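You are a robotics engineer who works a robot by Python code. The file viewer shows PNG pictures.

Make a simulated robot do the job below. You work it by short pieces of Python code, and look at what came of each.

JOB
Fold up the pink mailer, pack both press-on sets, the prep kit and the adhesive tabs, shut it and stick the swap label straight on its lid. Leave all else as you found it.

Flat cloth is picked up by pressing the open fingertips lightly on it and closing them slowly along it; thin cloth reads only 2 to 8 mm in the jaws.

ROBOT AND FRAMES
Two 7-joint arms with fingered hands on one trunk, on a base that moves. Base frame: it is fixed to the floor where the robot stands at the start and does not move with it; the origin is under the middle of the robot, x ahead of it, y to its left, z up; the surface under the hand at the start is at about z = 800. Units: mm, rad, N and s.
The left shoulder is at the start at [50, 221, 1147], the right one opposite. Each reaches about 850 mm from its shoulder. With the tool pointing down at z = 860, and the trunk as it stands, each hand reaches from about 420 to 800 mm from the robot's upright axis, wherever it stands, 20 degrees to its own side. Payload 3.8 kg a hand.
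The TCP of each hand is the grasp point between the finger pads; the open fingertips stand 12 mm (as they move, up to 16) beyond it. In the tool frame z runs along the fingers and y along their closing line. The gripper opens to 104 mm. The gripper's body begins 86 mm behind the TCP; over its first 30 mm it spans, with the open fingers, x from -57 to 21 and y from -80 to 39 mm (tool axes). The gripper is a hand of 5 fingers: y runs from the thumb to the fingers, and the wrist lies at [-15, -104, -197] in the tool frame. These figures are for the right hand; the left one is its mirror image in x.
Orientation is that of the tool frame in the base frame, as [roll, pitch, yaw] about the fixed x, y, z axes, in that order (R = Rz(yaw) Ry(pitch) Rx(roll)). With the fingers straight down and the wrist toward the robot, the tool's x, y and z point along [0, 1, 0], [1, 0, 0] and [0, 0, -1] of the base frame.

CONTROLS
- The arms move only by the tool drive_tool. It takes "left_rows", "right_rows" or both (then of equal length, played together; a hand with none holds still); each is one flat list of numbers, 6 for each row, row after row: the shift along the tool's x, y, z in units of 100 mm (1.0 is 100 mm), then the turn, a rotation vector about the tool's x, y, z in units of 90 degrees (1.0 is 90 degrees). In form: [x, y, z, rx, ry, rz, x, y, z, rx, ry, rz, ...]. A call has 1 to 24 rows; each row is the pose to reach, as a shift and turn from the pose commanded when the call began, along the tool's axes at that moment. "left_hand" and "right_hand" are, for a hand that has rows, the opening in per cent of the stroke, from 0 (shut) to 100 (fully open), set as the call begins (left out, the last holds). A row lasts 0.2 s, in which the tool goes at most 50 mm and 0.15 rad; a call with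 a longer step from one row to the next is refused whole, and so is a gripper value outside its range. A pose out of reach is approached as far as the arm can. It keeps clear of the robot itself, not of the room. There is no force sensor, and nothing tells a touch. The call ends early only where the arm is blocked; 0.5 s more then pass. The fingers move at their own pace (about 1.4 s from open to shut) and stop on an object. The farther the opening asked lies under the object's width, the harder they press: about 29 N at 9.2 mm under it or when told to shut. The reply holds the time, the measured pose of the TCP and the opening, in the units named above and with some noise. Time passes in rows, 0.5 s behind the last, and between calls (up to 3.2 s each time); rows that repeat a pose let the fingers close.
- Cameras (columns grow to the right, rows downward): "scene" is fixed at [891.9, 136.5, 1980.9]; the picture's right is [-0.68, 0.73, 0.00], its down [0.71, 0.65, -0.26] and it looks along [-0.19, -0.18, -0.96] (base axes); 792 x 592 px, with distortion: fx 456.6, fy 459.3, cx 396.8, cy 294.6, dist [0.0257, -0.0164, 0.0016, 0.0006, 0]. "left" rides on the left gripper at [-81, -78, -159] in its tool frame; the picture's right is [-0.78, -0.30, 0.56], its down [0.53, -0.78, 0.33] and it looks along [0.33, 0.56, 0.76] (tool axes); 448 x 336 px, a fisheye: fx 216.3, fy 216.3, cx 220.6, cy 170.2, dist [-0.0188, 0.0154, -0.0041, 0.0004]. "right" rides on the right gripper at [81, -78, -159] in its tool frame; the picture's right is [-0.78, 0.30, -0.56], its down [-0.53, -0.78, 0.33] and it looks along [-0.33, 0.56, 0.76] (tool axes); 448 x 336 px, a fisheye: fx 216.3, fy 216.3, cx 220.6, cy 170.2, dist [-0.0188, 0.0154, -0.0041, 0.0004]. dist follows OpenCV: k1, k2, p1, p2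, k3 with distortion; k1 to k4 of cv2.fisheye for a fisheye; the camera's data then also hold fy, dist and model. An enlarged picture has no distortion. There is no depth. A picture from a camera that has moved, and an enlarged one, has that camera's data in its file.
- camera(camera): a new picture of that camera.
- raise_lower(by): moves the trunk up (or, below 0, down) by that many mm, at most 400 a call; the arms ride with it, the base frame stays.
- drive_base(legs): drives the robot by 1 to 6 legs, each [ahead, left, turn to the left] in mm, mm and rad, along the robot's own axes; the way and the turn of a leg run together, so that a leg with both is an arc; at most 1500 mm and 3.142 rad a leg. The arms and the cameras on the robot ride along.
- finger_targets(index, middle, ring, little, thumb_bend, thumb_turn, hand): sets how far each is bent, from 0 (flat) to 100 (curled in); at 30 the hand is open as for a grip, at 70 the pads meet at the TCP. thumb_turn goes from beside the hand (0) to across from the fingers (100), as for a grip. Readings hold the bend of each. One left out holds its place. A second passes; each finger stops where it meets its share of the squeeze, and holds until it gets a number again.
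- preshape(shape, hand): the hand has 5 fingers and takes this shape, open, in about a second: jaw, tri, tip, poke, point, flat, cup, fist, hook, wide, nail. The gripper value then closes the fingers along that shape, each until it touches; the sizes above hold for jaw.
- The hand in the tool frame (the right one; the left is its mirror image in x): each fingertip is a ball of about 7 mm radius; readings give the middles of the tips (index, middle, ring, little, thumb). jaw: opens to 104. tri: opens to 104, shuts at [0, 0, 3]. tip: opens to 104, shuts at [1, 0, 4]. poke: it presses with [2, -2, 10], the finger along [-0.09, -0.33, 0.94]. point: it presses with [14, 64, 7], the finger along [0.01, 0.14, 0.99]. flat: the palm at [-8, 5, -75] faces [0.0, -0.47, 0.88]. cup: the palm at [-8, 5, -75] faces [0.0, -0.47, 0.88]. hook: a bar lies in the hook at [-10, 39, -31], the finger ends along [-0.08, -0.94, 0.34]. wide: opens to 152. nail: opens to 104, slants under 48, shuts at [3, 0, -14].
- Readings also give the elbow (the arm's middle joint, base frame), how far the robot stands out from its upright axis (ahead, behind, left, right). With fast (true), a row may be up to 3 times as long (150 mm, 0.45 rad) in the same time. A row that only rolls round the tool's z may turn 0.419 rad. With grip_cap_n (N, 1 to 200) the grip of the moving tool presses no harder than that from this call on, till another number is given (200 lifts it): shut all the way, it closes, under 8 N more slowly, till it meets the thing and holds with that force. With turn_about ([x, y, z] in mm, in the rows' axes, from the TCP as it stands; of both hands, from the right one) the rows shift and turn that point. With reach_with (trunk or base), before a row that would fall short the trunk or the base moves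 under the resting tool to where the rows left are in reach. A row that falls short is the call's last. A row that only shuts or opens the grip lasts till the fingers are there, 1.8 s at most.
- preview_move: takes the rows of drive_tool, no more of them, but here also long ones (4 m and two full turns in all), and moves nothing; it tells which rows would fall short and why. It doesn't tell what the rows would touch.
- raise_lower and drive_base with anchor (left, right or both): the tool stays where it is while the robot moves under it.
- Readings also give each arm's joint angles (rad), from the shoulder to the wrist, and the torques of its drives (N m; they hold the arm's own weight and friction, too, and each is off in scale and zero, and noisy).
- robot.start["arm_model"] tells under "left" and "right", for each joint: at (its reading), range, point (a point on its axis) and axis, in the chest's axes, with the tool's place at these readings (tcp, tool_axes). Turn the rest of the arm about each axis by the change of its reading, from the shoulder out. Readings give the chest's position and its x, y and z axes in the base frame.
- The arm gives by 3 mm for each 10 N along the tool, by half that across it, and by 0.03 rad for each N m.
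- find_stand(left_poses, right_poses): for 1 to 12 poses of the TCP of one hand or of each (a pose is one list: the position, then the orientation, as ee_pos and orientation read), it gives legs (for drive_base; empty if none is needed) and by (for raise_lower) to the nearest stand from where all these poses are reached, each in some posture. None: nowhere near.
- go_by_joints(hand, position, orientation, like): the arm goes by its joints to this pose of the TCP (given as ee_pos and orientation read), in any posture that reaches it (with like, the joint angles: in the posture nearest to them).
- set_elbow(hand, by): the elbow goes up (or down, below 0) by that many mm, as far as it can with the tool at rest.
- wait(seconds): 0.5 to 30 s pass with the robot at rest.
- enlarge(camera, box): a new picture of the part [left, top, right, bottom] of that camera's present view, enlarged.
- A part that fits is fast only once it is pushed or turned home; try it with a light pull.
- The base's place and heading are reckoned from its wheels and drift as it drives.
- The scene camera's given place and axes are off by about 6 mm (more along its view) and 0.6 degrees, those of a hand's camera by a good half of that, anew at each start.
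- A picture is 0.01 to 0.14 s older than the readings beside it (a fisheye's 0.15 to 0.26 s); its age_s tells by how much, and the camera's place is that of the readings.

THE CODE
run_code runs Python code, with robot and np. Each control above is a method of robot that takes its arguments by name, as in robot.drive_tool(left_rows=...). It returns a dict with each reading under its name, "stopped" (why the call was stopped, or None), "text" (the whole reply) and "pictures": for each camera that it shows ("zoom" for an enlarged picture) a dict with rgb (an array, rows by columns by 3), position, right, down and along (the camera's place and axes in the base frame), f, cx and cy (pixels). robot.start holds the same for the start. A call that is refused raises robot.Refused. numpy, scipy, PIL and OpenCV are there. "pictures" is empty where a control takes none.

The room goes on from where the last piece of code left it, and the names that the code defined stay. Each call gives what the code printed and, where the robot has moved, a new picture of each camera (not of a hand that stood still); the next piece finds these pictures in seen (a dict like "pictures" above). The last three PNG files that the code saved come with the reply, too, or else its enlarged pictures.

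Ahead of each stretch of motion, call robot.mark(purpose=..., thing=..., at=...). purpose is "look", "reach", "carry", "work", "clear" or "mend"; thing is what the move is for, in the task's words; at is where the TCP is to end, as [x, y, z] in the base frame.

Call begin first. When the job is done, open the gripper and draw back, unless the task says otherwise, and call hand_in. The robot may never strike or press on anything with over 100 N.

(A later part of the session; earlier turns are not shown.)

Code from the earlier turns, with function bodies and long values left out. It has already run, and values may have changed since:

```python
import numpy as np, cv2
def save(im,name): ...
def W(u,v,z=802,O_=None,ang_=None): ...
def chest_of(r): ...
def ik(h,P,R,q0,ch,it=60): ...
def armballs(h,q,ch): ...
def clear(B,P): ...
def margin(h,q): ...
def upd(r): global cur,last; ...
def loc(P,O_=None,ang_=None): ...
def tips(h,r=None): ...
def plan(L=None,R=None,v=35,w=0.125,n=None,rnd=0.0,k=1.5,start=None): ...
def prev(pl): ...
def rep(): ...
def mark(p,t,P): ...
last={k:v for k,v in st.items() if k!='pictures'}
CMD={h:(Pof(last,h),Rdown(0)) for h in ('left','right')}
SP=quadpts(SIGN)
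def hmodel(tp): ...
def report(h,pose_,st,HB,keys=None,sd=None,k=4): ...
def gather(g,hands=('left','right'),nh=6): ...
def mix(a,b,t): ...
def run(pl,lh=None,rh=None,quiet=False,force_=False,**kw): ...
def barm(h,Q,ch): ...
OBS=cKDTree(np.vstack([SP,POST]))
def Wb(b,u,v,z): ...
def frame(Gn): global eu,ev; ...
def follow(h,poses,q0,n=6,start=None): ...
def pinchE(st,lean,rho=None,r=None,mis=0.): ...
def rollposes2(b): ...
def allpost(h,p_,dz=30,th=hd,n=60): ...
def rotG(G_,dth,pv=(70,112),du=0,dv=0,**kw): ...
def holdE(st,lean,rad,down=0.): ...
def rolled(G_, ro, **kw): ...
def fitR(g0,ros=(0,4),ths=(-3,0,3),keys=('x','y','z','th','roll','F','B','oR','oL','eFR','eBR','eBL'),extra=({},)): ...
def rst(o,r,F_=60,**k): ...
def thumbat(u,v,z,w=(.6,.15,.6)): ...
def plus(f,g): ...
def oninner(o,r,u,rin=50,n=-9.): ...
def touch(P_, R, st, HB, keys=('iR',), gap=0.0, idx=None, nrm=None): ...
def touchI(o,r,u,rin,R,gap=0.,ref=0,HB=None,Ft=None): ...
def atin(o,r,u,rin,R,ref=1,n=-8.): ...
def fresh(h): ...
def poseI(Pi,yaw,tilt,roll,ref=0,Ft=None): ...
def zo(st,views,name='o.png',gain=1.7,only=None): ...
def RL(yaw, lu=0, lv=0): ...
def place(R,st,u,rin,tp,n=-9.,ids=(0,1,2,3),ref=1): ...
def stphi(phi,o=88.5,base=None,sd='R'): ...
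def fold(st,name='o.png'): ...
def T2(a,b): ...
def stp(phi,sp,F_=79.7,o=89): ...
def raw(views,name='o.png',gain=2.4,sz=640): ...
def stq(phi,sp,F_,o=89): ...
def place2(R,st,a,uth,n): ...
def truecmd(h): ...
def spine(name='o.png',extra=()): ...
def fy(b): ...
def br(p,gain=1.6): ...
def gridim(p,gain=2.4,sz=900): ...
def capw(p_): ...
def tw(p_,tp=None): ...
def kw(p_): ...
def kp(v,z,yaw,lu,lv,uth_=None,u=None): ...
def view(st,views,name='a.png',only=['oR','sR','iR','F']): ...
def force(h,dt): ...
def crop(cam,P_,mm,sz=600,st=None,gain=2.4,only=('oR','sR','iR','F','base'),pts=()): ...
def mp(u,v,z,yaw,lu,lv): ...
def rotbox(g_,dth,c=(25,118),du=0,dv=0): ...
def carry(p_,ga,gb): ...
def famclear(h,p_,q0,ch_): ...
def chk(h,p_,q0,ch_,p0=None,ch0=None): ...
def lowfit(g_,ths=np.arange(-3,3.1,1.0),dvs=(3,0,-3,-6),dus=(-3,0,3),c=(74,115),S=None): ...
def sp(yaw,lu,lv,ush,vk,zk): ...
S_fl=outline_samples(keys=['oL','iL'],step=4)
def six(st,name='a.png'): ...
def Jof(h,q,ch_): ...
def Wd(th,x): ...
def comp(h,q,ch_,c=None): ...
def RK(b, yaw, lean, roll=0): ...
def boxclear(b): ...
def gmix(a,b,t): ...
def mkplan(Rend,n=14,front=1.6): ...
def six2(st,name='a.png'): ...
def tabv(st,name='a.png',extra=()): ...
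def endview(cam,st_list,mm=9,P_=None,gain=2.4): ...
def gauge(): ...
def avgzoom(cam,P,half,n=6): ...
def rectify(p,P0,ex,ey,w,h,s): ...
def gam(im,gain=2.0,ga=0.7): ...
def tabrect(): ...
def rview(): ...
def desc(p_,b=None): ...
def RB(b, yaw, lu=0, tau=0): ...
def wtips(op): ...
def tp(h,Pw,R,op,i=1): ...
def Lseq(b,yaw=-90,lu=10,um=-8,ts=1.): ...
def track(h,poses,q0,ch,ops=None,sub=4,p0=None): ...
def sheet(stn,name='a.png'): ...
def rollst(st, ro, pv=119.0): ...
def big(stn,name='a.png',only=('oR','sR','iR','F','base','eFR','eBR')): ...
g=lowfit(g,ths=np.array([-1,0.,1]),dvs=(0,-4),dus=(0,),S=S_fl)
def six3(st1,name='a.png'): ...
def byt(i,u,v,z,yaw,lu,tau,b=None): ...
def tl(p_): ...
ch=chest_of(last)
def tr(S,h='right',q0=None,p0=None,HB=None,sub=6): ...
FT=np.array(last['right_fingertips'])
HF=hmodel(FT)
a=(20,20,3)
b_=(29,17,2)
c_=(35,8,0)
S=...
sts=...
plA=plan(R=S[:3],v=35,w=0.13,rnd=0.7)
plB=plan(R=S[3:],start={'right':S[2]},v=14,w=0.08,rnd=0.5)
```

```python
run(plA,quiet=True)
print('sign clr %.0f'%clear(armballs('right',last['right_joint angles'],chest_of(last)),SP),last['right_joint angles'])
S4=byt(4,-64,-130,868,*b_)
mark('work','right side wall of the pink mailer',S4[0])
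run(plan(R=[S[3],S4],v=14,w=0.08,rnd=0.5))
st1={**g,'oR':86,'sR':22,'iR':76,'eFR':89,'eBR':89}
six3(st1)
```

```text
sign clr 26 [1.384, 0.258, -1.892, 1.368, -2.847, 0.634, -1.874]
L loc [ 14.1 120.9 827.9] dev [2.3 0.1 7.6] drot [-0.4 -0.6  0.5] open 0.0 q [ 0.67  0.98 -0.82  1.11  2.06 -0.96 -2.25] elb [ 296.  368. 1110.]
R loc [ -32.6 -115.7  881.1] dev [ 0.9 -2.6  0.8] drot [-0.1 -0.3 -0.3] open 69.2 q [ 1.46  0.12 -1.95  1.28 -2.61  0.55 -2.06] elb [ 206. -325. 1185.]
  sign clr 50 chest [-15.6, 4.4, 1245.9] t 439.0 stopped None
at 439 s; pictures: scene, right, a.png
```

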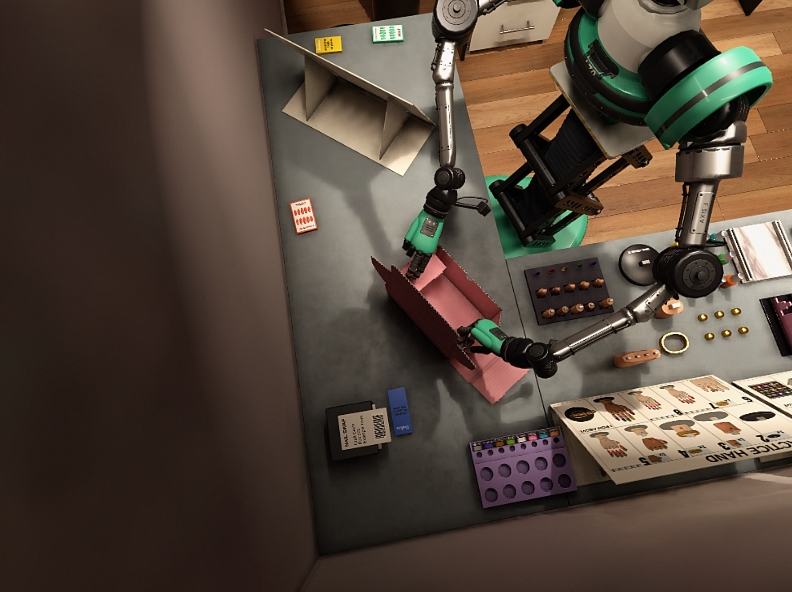

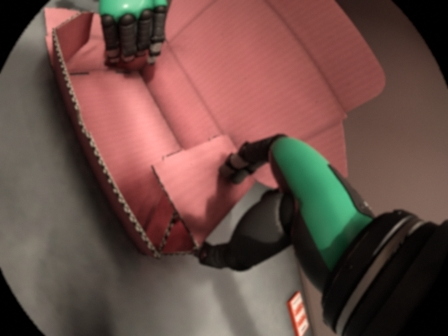

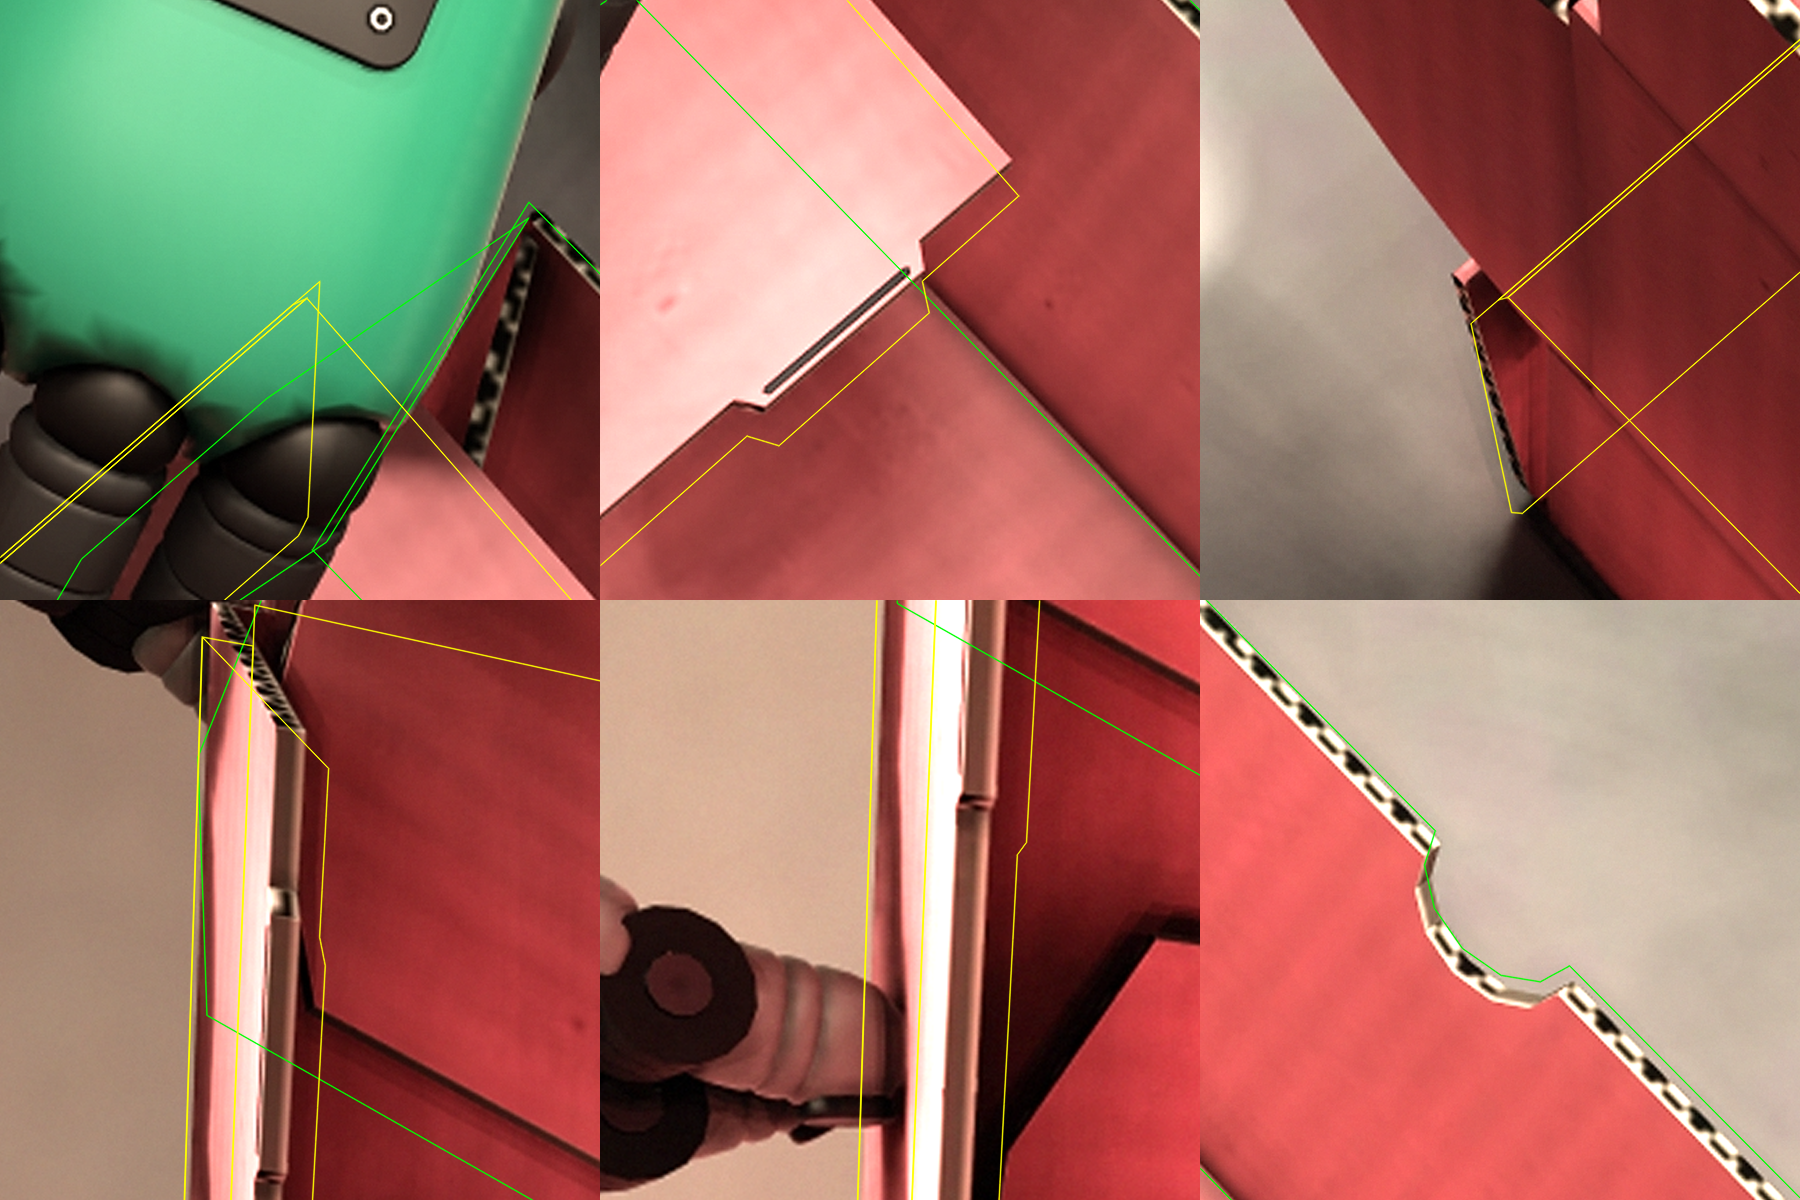

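```python
ps=gather(g); g=lowfit(g,ths=np.array([-1,0.,1]),dvs=(0,),dus=(0,),S=S_fl); frame(g)
eu=W(1,0,0)-W(0,0,0); ev=W(0,1,0)-W(0,0,0)
st1={**g,'oR':82,'sR':30,'iR':69,'eFR':125,'eBR':84}
on=('oR','sR','iR','F','eFR')
ims=[crop('right',W(-80,-105,865),42,sz=900,gain=2.0,st=st1,only=on),crop('left',W(-50,-95,850),55,sz=900,gain=2.4,st=st1,only=on)]
save(np.hstack(ims),'a.png')
```

```text
[(139.0, -1.0, 0.0, 0.0), (128.0, 0.0, 0.0, 0.0), (103.0, 1.0, 0.0, 0.0)]
{'x': 614.67, 'y': 30.56, 'th': -5.62, 'oL': -0.73} n 152 rms 0.62
at 439 s; pictures: a.png
```

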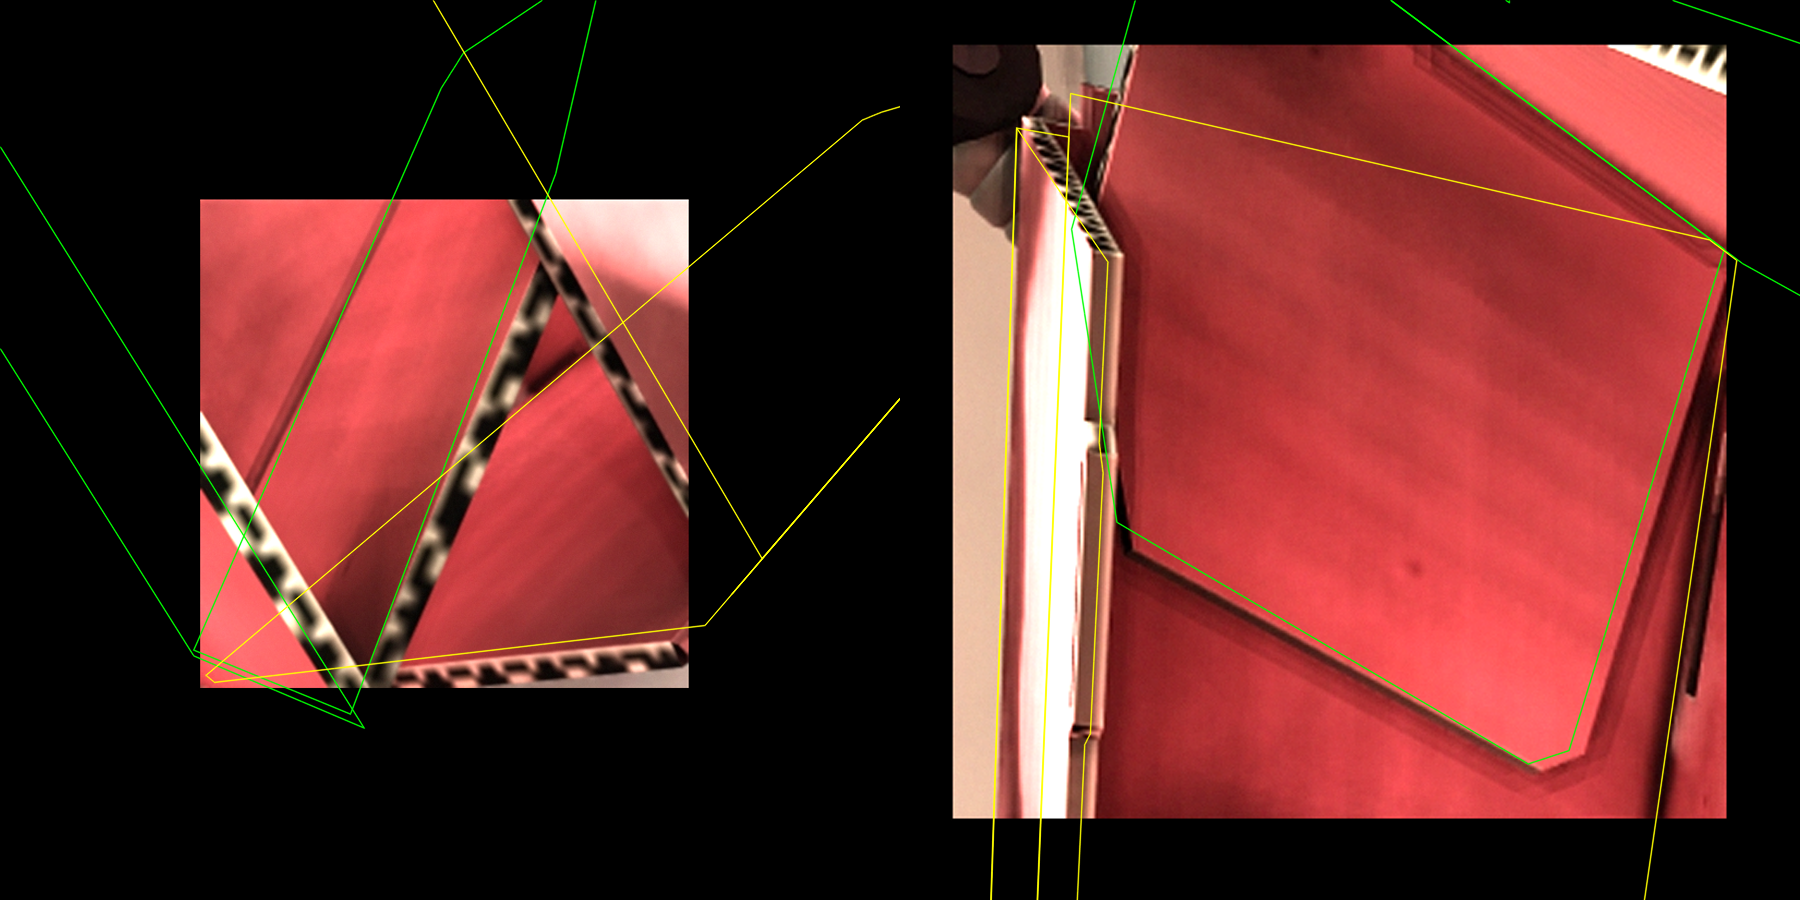

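```python
S5=byt(4,-64,-129,872,28,21,2)
mark('mend','front-right ear of the pink mailer',S5[0])
run(plan(R=[S5],n=2))
st1={**g,'oR':85,'sR':35,'iR':64,'eFR':90,'eBR':86}
ims=[crop('right',W(-80,-105,865),42,sz=900,gain=2.0,st=st1,only=on),crop('left',W(-50,-95,850),55,sz=900,gain=2.4,st=st1,only=on)]
save(np.hstack(ims),'a.png'); print(loc(tips('right')).round(1))
```

```text
L loc [ 14.1 121.2 827.9] dev [2.3 0.5 7.6] drot [-0.4 -0.6  0.5] open 0.0 q [ 0.67  0.98 -0.82  1.11  2.06 -0.96 -2.25] elb [ 296.  368. 1110.]
R loc [ -34.4 -113.6  886.9] dev [-0.2 -1.   0.4] drot [-0.2 -0.2  0.1] open 70.5 q [ 1.41  0.16 -1.91  1.35 -2.8   0.62 -1.96] elb [ 203. -333. 1176.]
  sign clr 49 chest [-15.4, 4.8, 1245.9] t 440.1 stopped None
[[   3.1  -86.6  895.9]
 [   9.9 -101.8  899.9]
 [ -54.8 -138.5  946.3]
 [ -51.6 -148.1  953. ]
 [ -66.  -130.9  869.5]]
at 440 s; pictures: scene, right, a.png
```

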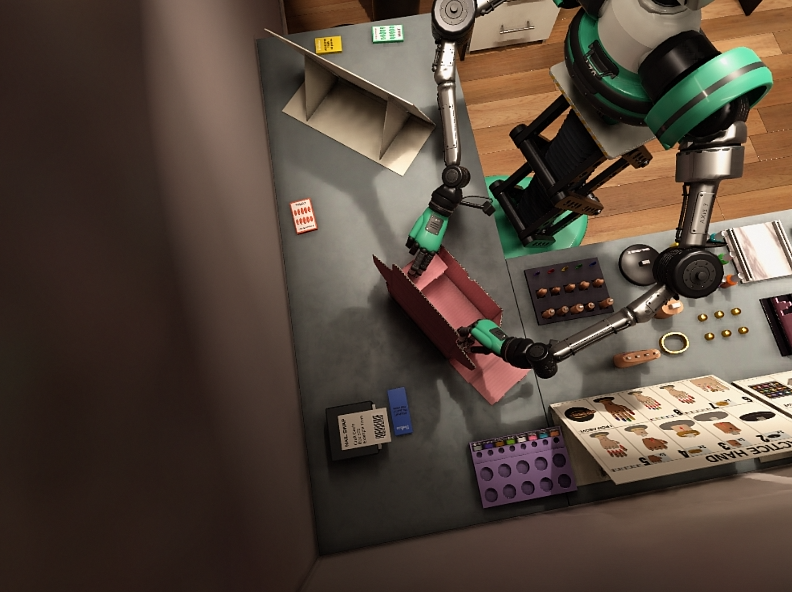

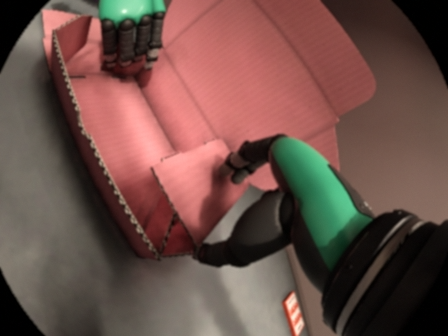

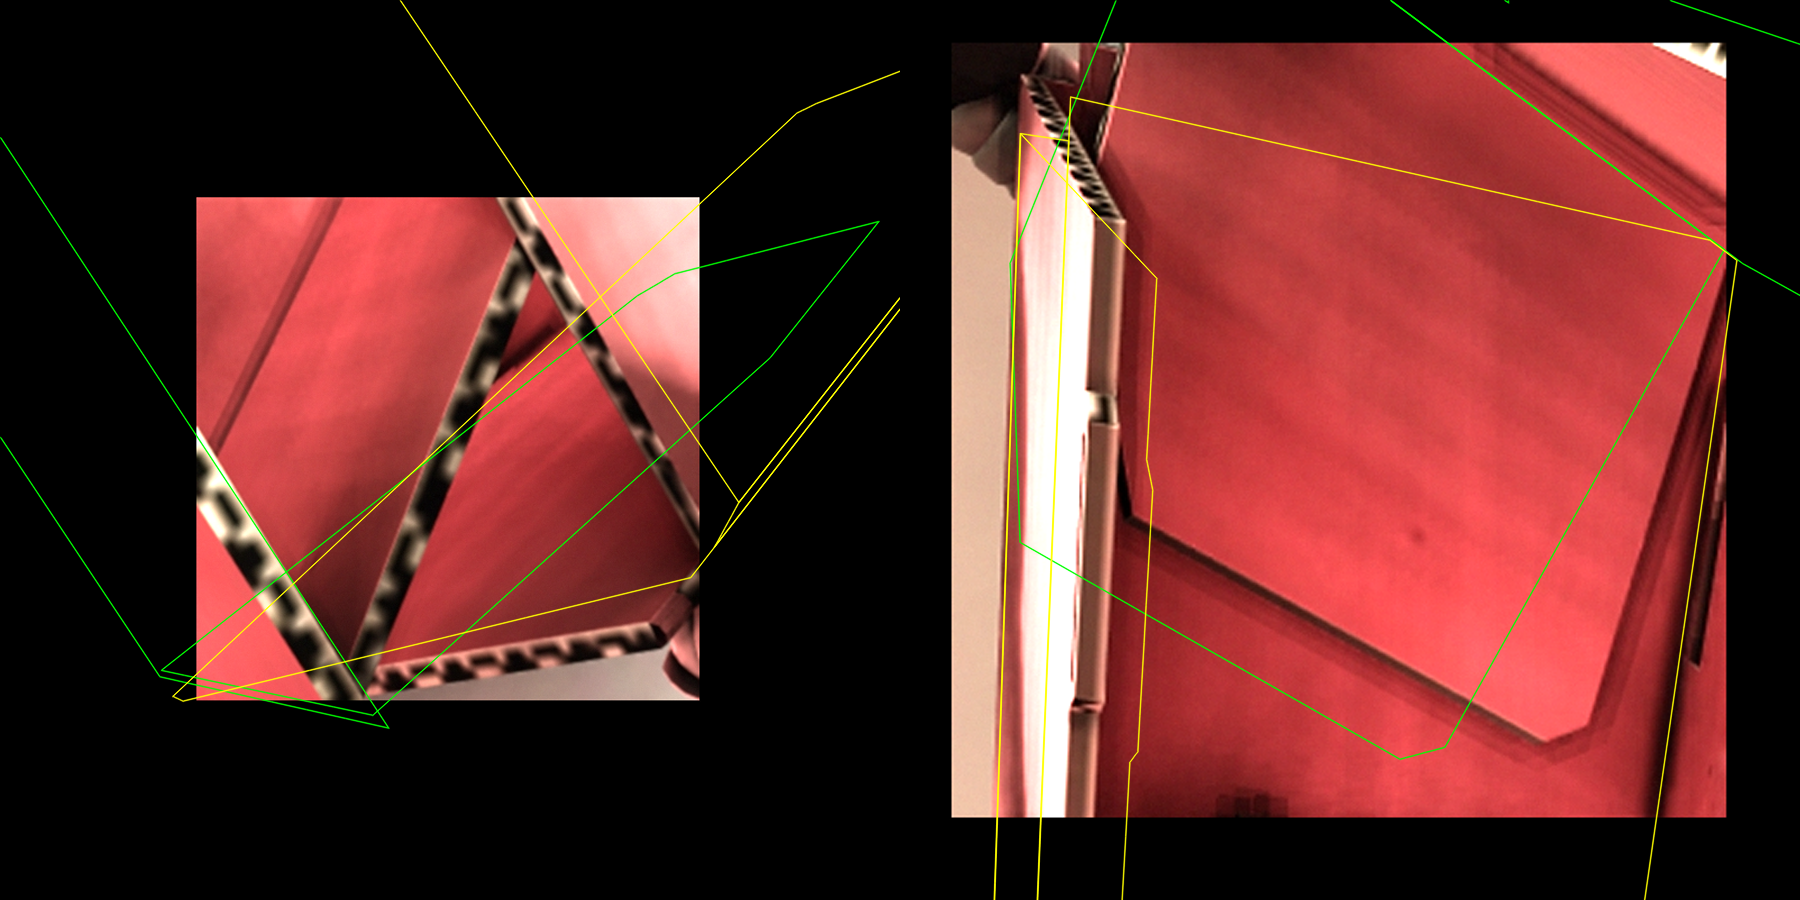

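```python
ps=gather(g); g=lowfit(g,ths=np.array([-2,-1,0.]),dvs=(0,),dus=(0,),S=S_fl); frame(g)
eu=W(1,0,0)-W(0,0,0); ev=W(0,1,0)-W(0,0,0)
st1={**g,'oR':86,'sR':35,'iR':61,'eFR':124,'eBR':86,'F':68}
six3(st1); print(loc(tips('right')).round(1)); rep()
ims=[crop('right',W(-74,-122,870),22,sz=900,gain=2.4,st=st1,only=on),crop('scene',W(76,-122,860),25,sz=900,gain=2.4,st=st1,only=on)]
save(np.hstack(ims),'b.png')
```

```text
[(137.0, -2.0, 0.0, 0.0), (102.0, -1.0, 0.0, 0.0), (79.0, 0.0, 0.0, 0.0)]
{'x': 612.41, 'y': 31.6, 'th': -6.87, 'oL': 0.62} n 123 rms 0.60
[[   7.3  -87.3  895.9]
 [  14.5 -102.3  899.9]
 [ -49.4 -140.4  946.3]
 [ -46.  -150.   953. ]
 [ -60.8 -133.   869.5]]
L loc [ 13.8 120.7 827.9] dev [2.3 0.6 7.6] drot [-0.4 -0.6  0.5] open 0.0 q [ 0.67  0.98 -0.82  1.11  2.06 -0.96 -2.25] elb [ 296.  368. 1110.]
R loc [ -29.6 -115.1  886.9] dev [-0.2 -1.   0.4] drot [-0.2 -0.2  0.1] open 70.5 q [ 1.41  0.16 -1.91  1.35 -2.8   0.62 -1.96] elb [ 203. -333. 1176.]
  sign clr 49 chest [-15.4, 4.8, 1245.9] t 440.1 stopped None
at 440 s; pictures: a.png, b.png
```

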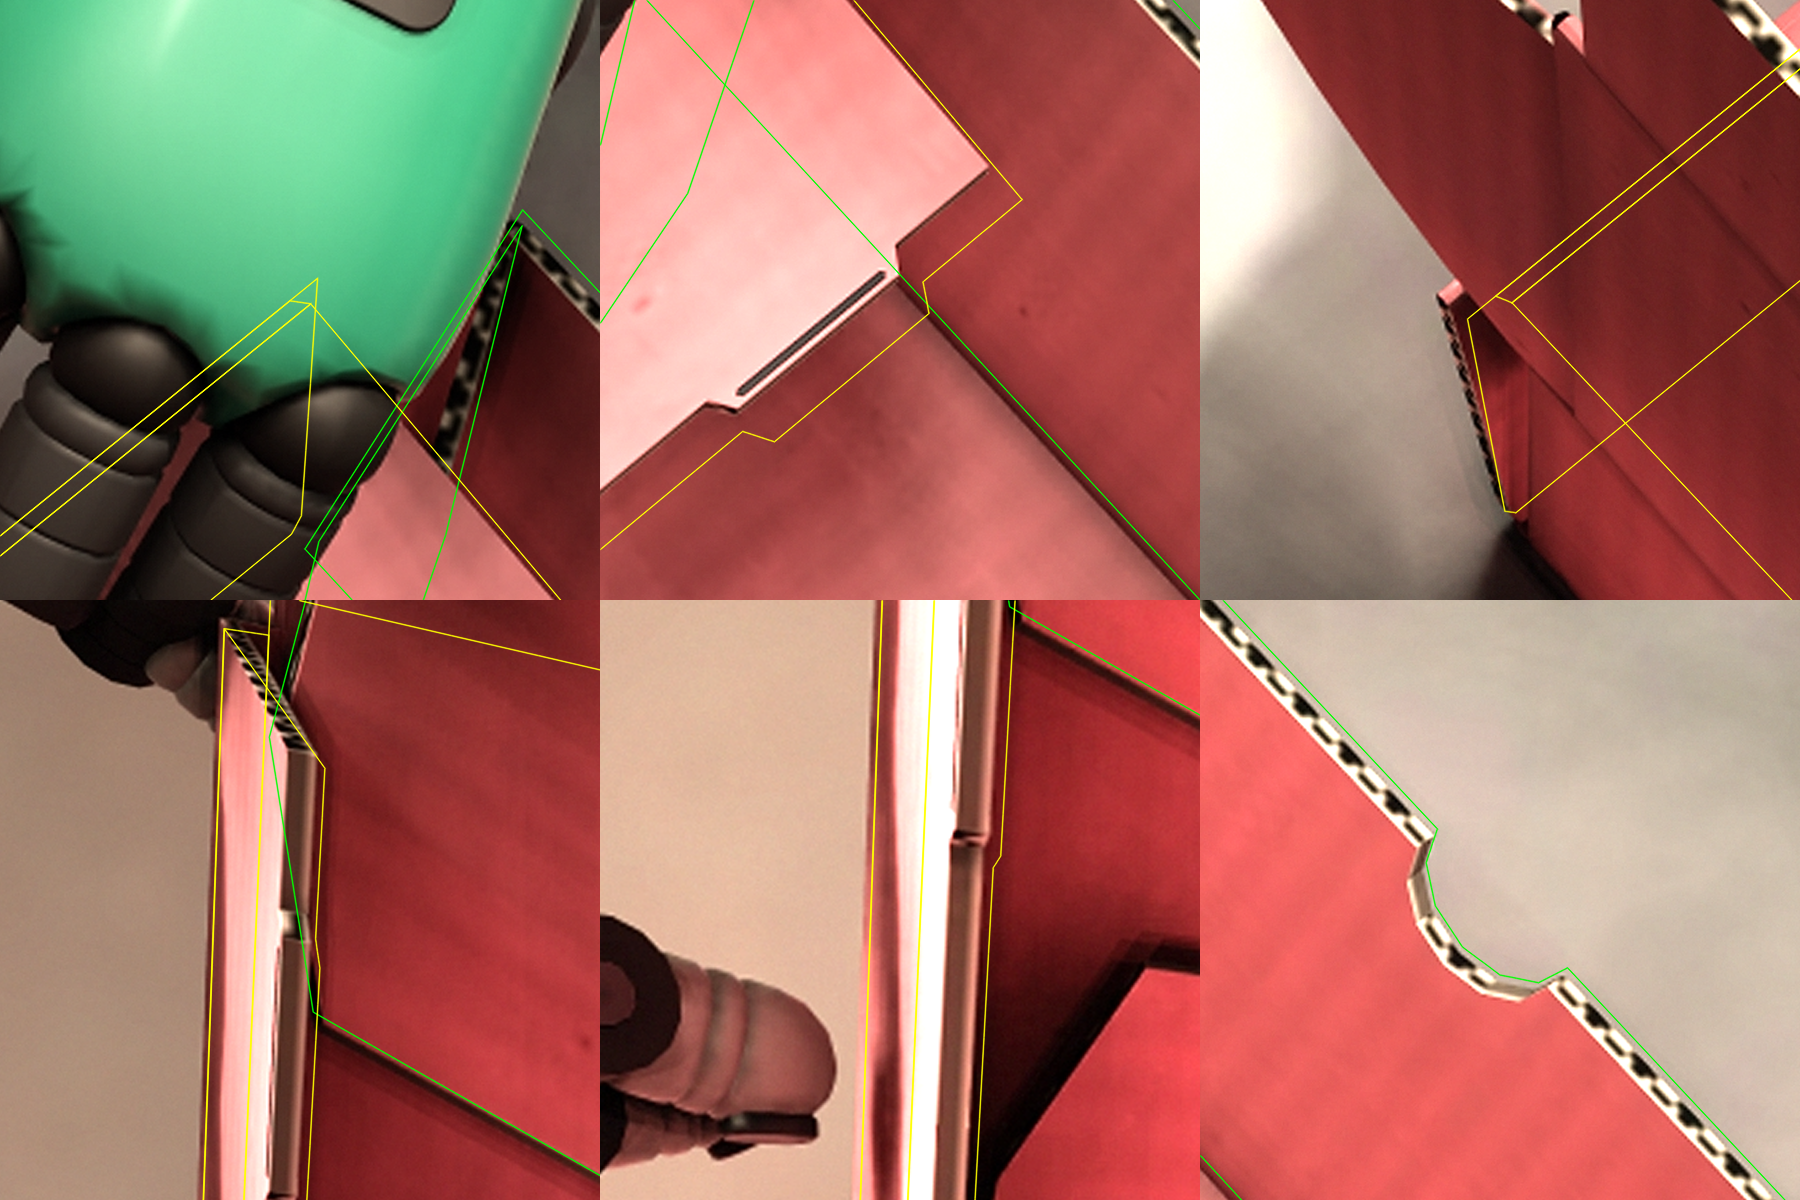

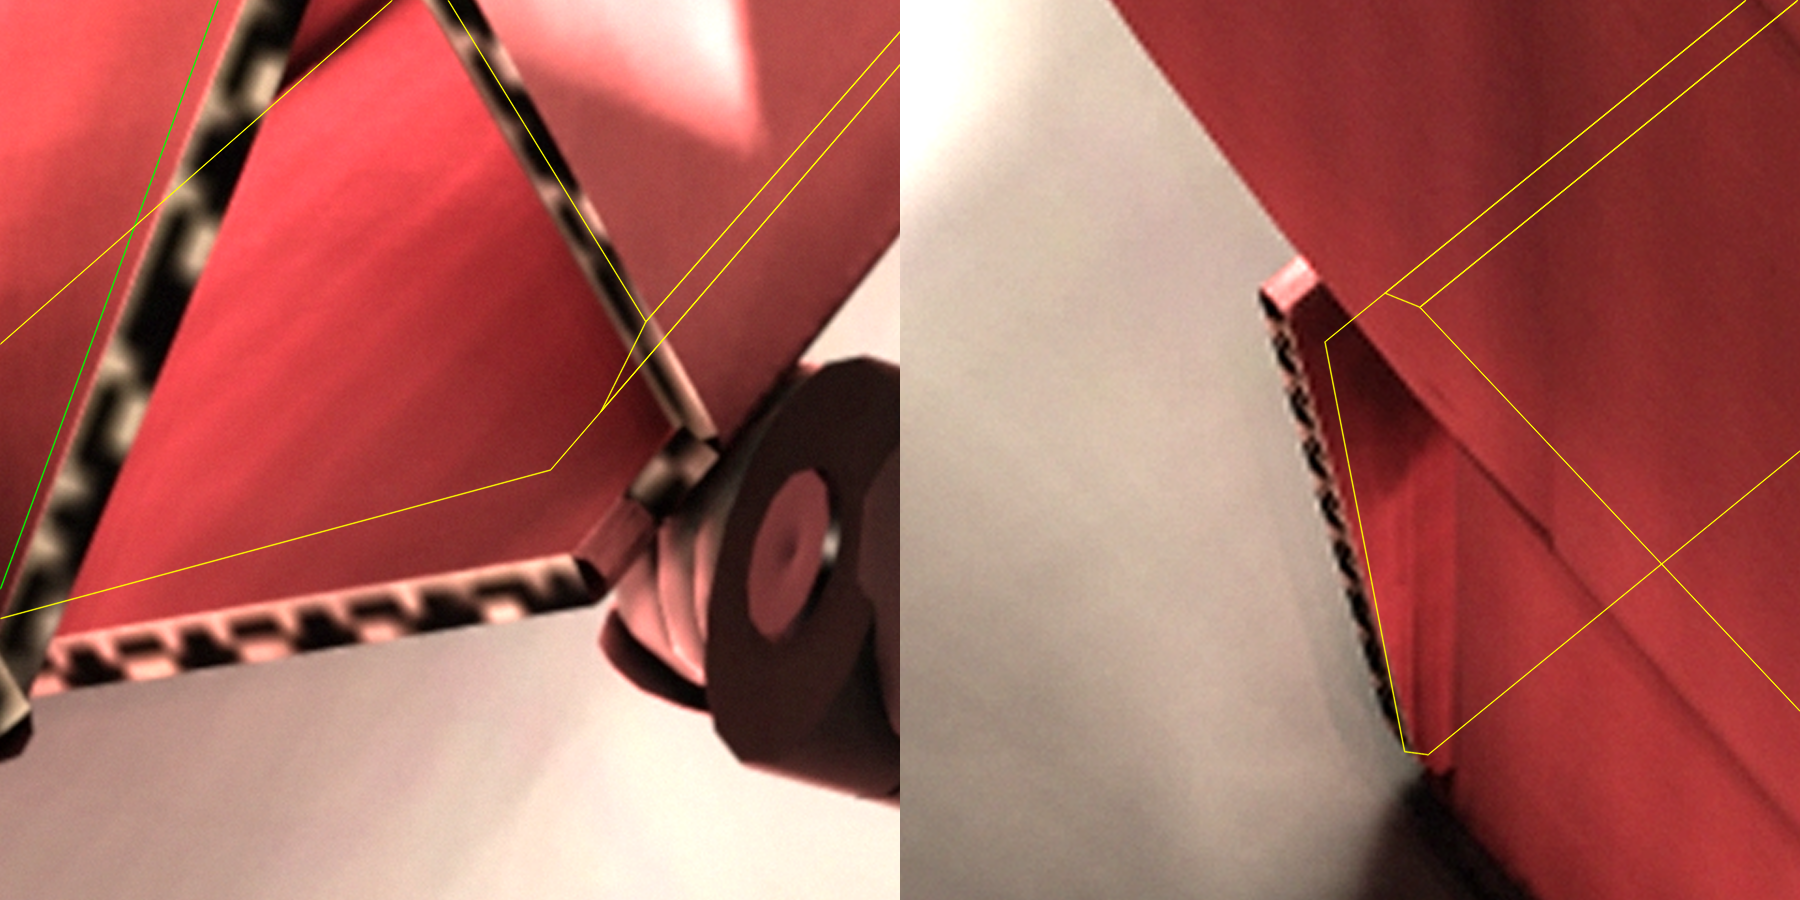

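```python
FT=np.array(last['right_fingertips']); HF=hmodel(FT)
Q1=byt(4,-63,-133,870,8,19,0); Q2=byt(4,-66,-133,869,-8,13,0); Q3=byt(4,-68,-133,864,-7,0,0); Q4=byt(0,12,-130,862,0,0,0)
print([tl(p_) for p_ in (Q1,Q2,Q3,Q4)]); print(*tr([Q1,Q2,Q3,Q4]))
Lp=(CMD['left'][0]+[0,0,-5]-eu*1.5,CMD['left'][1])
pl=plan(R=[Q1,Q2,Q3,Q4],v=12,w=0.13,rnd=0.3); n=len(pl['right'])
pl['left']=[mix(CMD['left'],Lp,min(1,(i+1)/2)) for i in range(n)]
for p_ in pl['right']: print(tl(p_),report('right',p_,{**st1,'oR':82.5},HF,k=3))
mark('mend','right side wall of the pink mailer',Q4[0])
```

```text
[[[17, -117, 899], [18, -134, 900], [-63, -133, 870]], [[17, -141, 890], [15, -158, 890], [-66, -133, 869]], [[18, -139, 865], [16, -156, 866], [-68, -133, 864]], [[12, -130, 862], [12, -147, 863], [-74, -134, 861]]]
['e0 m0.00 c49', 'e0 m0.13 c50', 'e0 m0.41 c52', 'e0 m0.44 c47'] [ 1.32  0.04 -1.71  1.12 -2.39  0.96 -1.99] [ 209. -299. 1155.]
[[9, -90, 896], [15, -105, 900], [-61, -132, 869]] ['34:sR -5', '4:oR -4', '33:iR 3']
[[12, -98, 897], [17, -114, 900], [-62, -133, 869]] ['34:sR -5', '4:oR -4', '33:iR 3']
[[15, -108, 898], [18, -125, 900], [-63, -133, 870]] ['34:sR -4', '4:oR -3', '33:iR 4']
[[17, -118, 898], [18, -135, 899], [-63, -133, 870]] ['34:sR -4', '4:oR -3', '33:iR 5']
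[[17, -128, 895], [17, -145, 895], [-65, -133, 869]] ['34:sR -4', '4:oR -3', '0:iR 4']
[[17, -138, 891], [15, -155, 891], [-66, -133, 869]] ['34:sR -4', '4:oR -3', '33:iR 5']
[[18, -140, 881], [15, -157, 881], [-67, -133, 867]] ['34:sR -5', '4:oR -3', '33:iR 3']
[[18, -140, 868], [16, -156, 869], [-68, -133, 865]] ['34:oR -6', '4:oR -3', '33:iR 1']
[[14, -133, 863], [13, -150, 864], [-72, -134, 862]] ['34:oR -5', '10:oR -5', '9:sR -2']
[[12, -130, 862], [12, -147, 863], [-74, -134, 861]] ['10:oR -8', '9:iR -6', '0:oR -5']
at 440 s; pictures: none, as the robot has not moved
```

```python
Q1=byt(4,-63,-133,871,9,16.5,0); Q2=byt(4,-66,-133,869,-8,12,0); Q4=byt(0,12,-131,862,-1,0,0)
pl=plan(R=[Q1,Q2,Q3,Q4],v=12,w=0.13,rnd=0.3); n=len(pl['right'])
pl['left']=[mix(CMD['left'],Lp,min(1,(i+1)/2)) for i in range(n)]
run(pl)
r=upd(robot.finger_targets(thumb_bend=3,hand='right')); print(last['right_bend'],last['right_fingertips'])
def refresh(ths=(-1,0.,1),dvs=(0,)):
    global g,eu,ev
    g=lowfit(gather(g),ths=np.array(ths),dvs=dvs,dus=(0,),S=S_fl); frame(g); eu=W(1,0,0)-W(0,0,0); ev=W(0,1,0)-W(0,0,0)
refresh(); print(loc(tips('right')).round(1))
st1={**g,'oR':84,'sR':33,'iR':64,'eFR':124,'eBR':86,'F':68}
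ims=[crop('right',W(-85,-118,865),40,sz=900,gain=2.2,st=st1,only=on),crop('scene',W(-40,-105,865),75,sz=900,gain=1.8,st=st1,only=on)]
save(np.hstack(ims),'a.png')
```

```text
L loc [ 13.7 120.  827.4] dev [ 3.7 -0.1 12.1] drot [-0.6 -1.   0.5] open 0.0 q [ 0.67  0.98 -0.82  1.11  2.07 -0.95 -2.26] elb [ 299.  369. 1108.]
R loc [ -35.  -139.5  867.8] dev [-0.4 -3.4  1.7] drot [ 0.  -0.3 -0.1] open 60.4 q [ 1.32  0.04 -1.71  1.13 -2.4   0.97 -1.97] elb [ 212. -302. 1154.]
  sign clr 46 chest [-15.9, 4.5, 1245.9] t 442.5 stopped None
[40.0, 40.0, 100.0, 100.0, 0.0, 98.0] [[5.2, 46.0, 4.1], [-11.2, 46.2, 3.5], [-25.2, -10.7, -61.8], [-36.4, -10.6, -66.5], [-3.1, -75.6, -5.7]]
Traceback (most recent call last):
  File "code414", line 9, in <module>
    refresh(); print(loc(tips('right')).round(1))
    ~~~~~~~^^
  File "code414", line 8, in refresh
    g=lowfit(gather(g),ths=np.array(ths),dvs=dvs,dus=(0,),S=S_fl); frame(g); eu=W(1,0,0)-W(0,0,0); ev=W(0,1,0)-W(0,0,0)
  File "code335", line 18, in lowfit
    g2=rotbox(g_,dth,c=c,du=du,dv=dv); best.append((sum(len(find_edges(p,g2,S,3)) for p in ps),dth,du,dv,g2))
  File "code332", line 2, in rotbox
    cw=Wb(g_,c[0]+du,c[1]+dv,0)[:2]; a=np.radians(g_['th']+dth); e1=np.array([np.cos(a),np.sin(a)]); e2=np.array([-e1[1],e1[0]])
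       ~~^^^^^^^^^^^^^^^^^^^^^^
TypeError: list indices must be integers or slices, not str
at 444 s; pictures: scene, right, 5149_zoom.png, 5150_zoom.png, 5151_zoom.png
```

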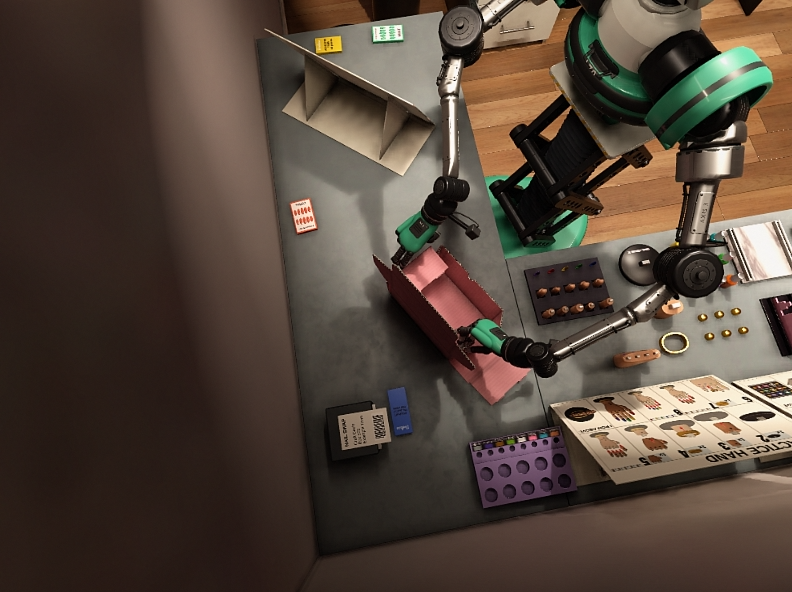

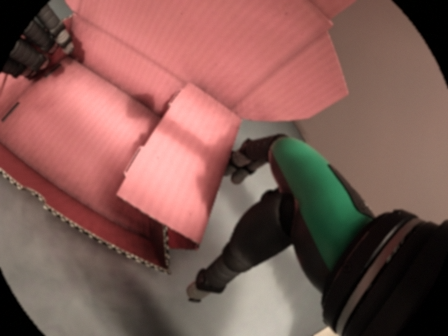

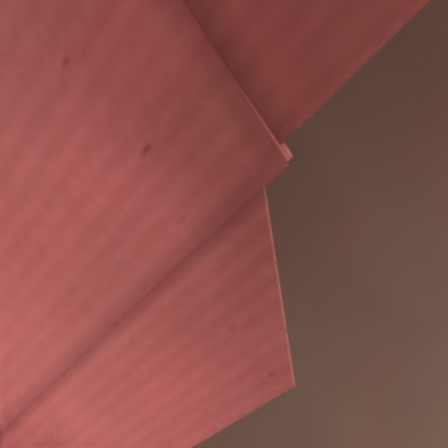

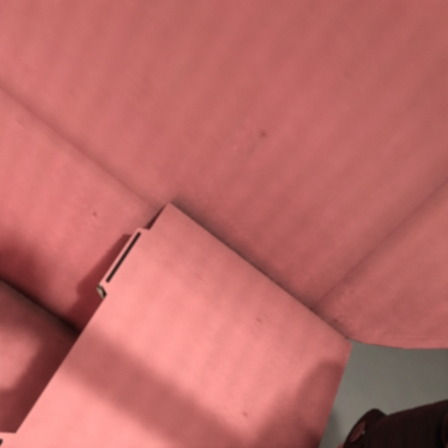

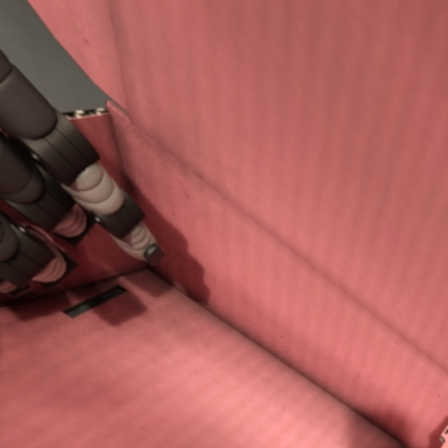

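```python
def refresh(ths=(-1,0.,1),dvs=(0,)):
    global g,eu,ev,ps
    ps=gather(g); g=lowfit(g,ths=np.array(ths),dvs=dvs,dus=(0,),S=S_fl); frame(g); eu=W(1,0,0)-W(0,0,0); ev=W(0,1,0)-W(0,0,0)
refresh(); print(loc(tips('right')).round(1))
st1={**g,'oR':82,'sR':33,'iR':64,'eFR':124,'eBR':86,'F':68}
ims=[crop('right',W(-85,-118,865),40,sz=900,gain=2.2,st=st1,only=on),crop('scene',W(-40,-105,865),75,sz=900,gain=1.8,st=st1,only=on)]
save(np.hstack(ims),'a.png')
ims=[crop('right',W(70,-105,880),30,sz=900,gain=2.0,st=st1,only=on+('B','lid','dR')),crop('scene',W(72,-120,870),25,sz=900,gain=2.4,st=st1,only=on+('B','lid','dR'))]
save(np.hstack(ims),'b.png')
```

```text
[(99.0, -1.0, 0.0, 0.0), (93.0, 0.0, 0.0, 0.0), (92.0, 1.0, 0.0, 0.0)]
{'x': 611.61, 'y': 31.97, 'th': -7.06, 'oL': 0.22} n 95 rms 0.36
[[  13.5 -134.4  862.4]
 [  13.4 -150.8  863. ]
 [ -44.2 -163.9  927.9]
 [ -44.3 -175.1  932.5]
 [-108.3 -140.4  871.4]]
at 444 s; pictures: a.png, b.png
```

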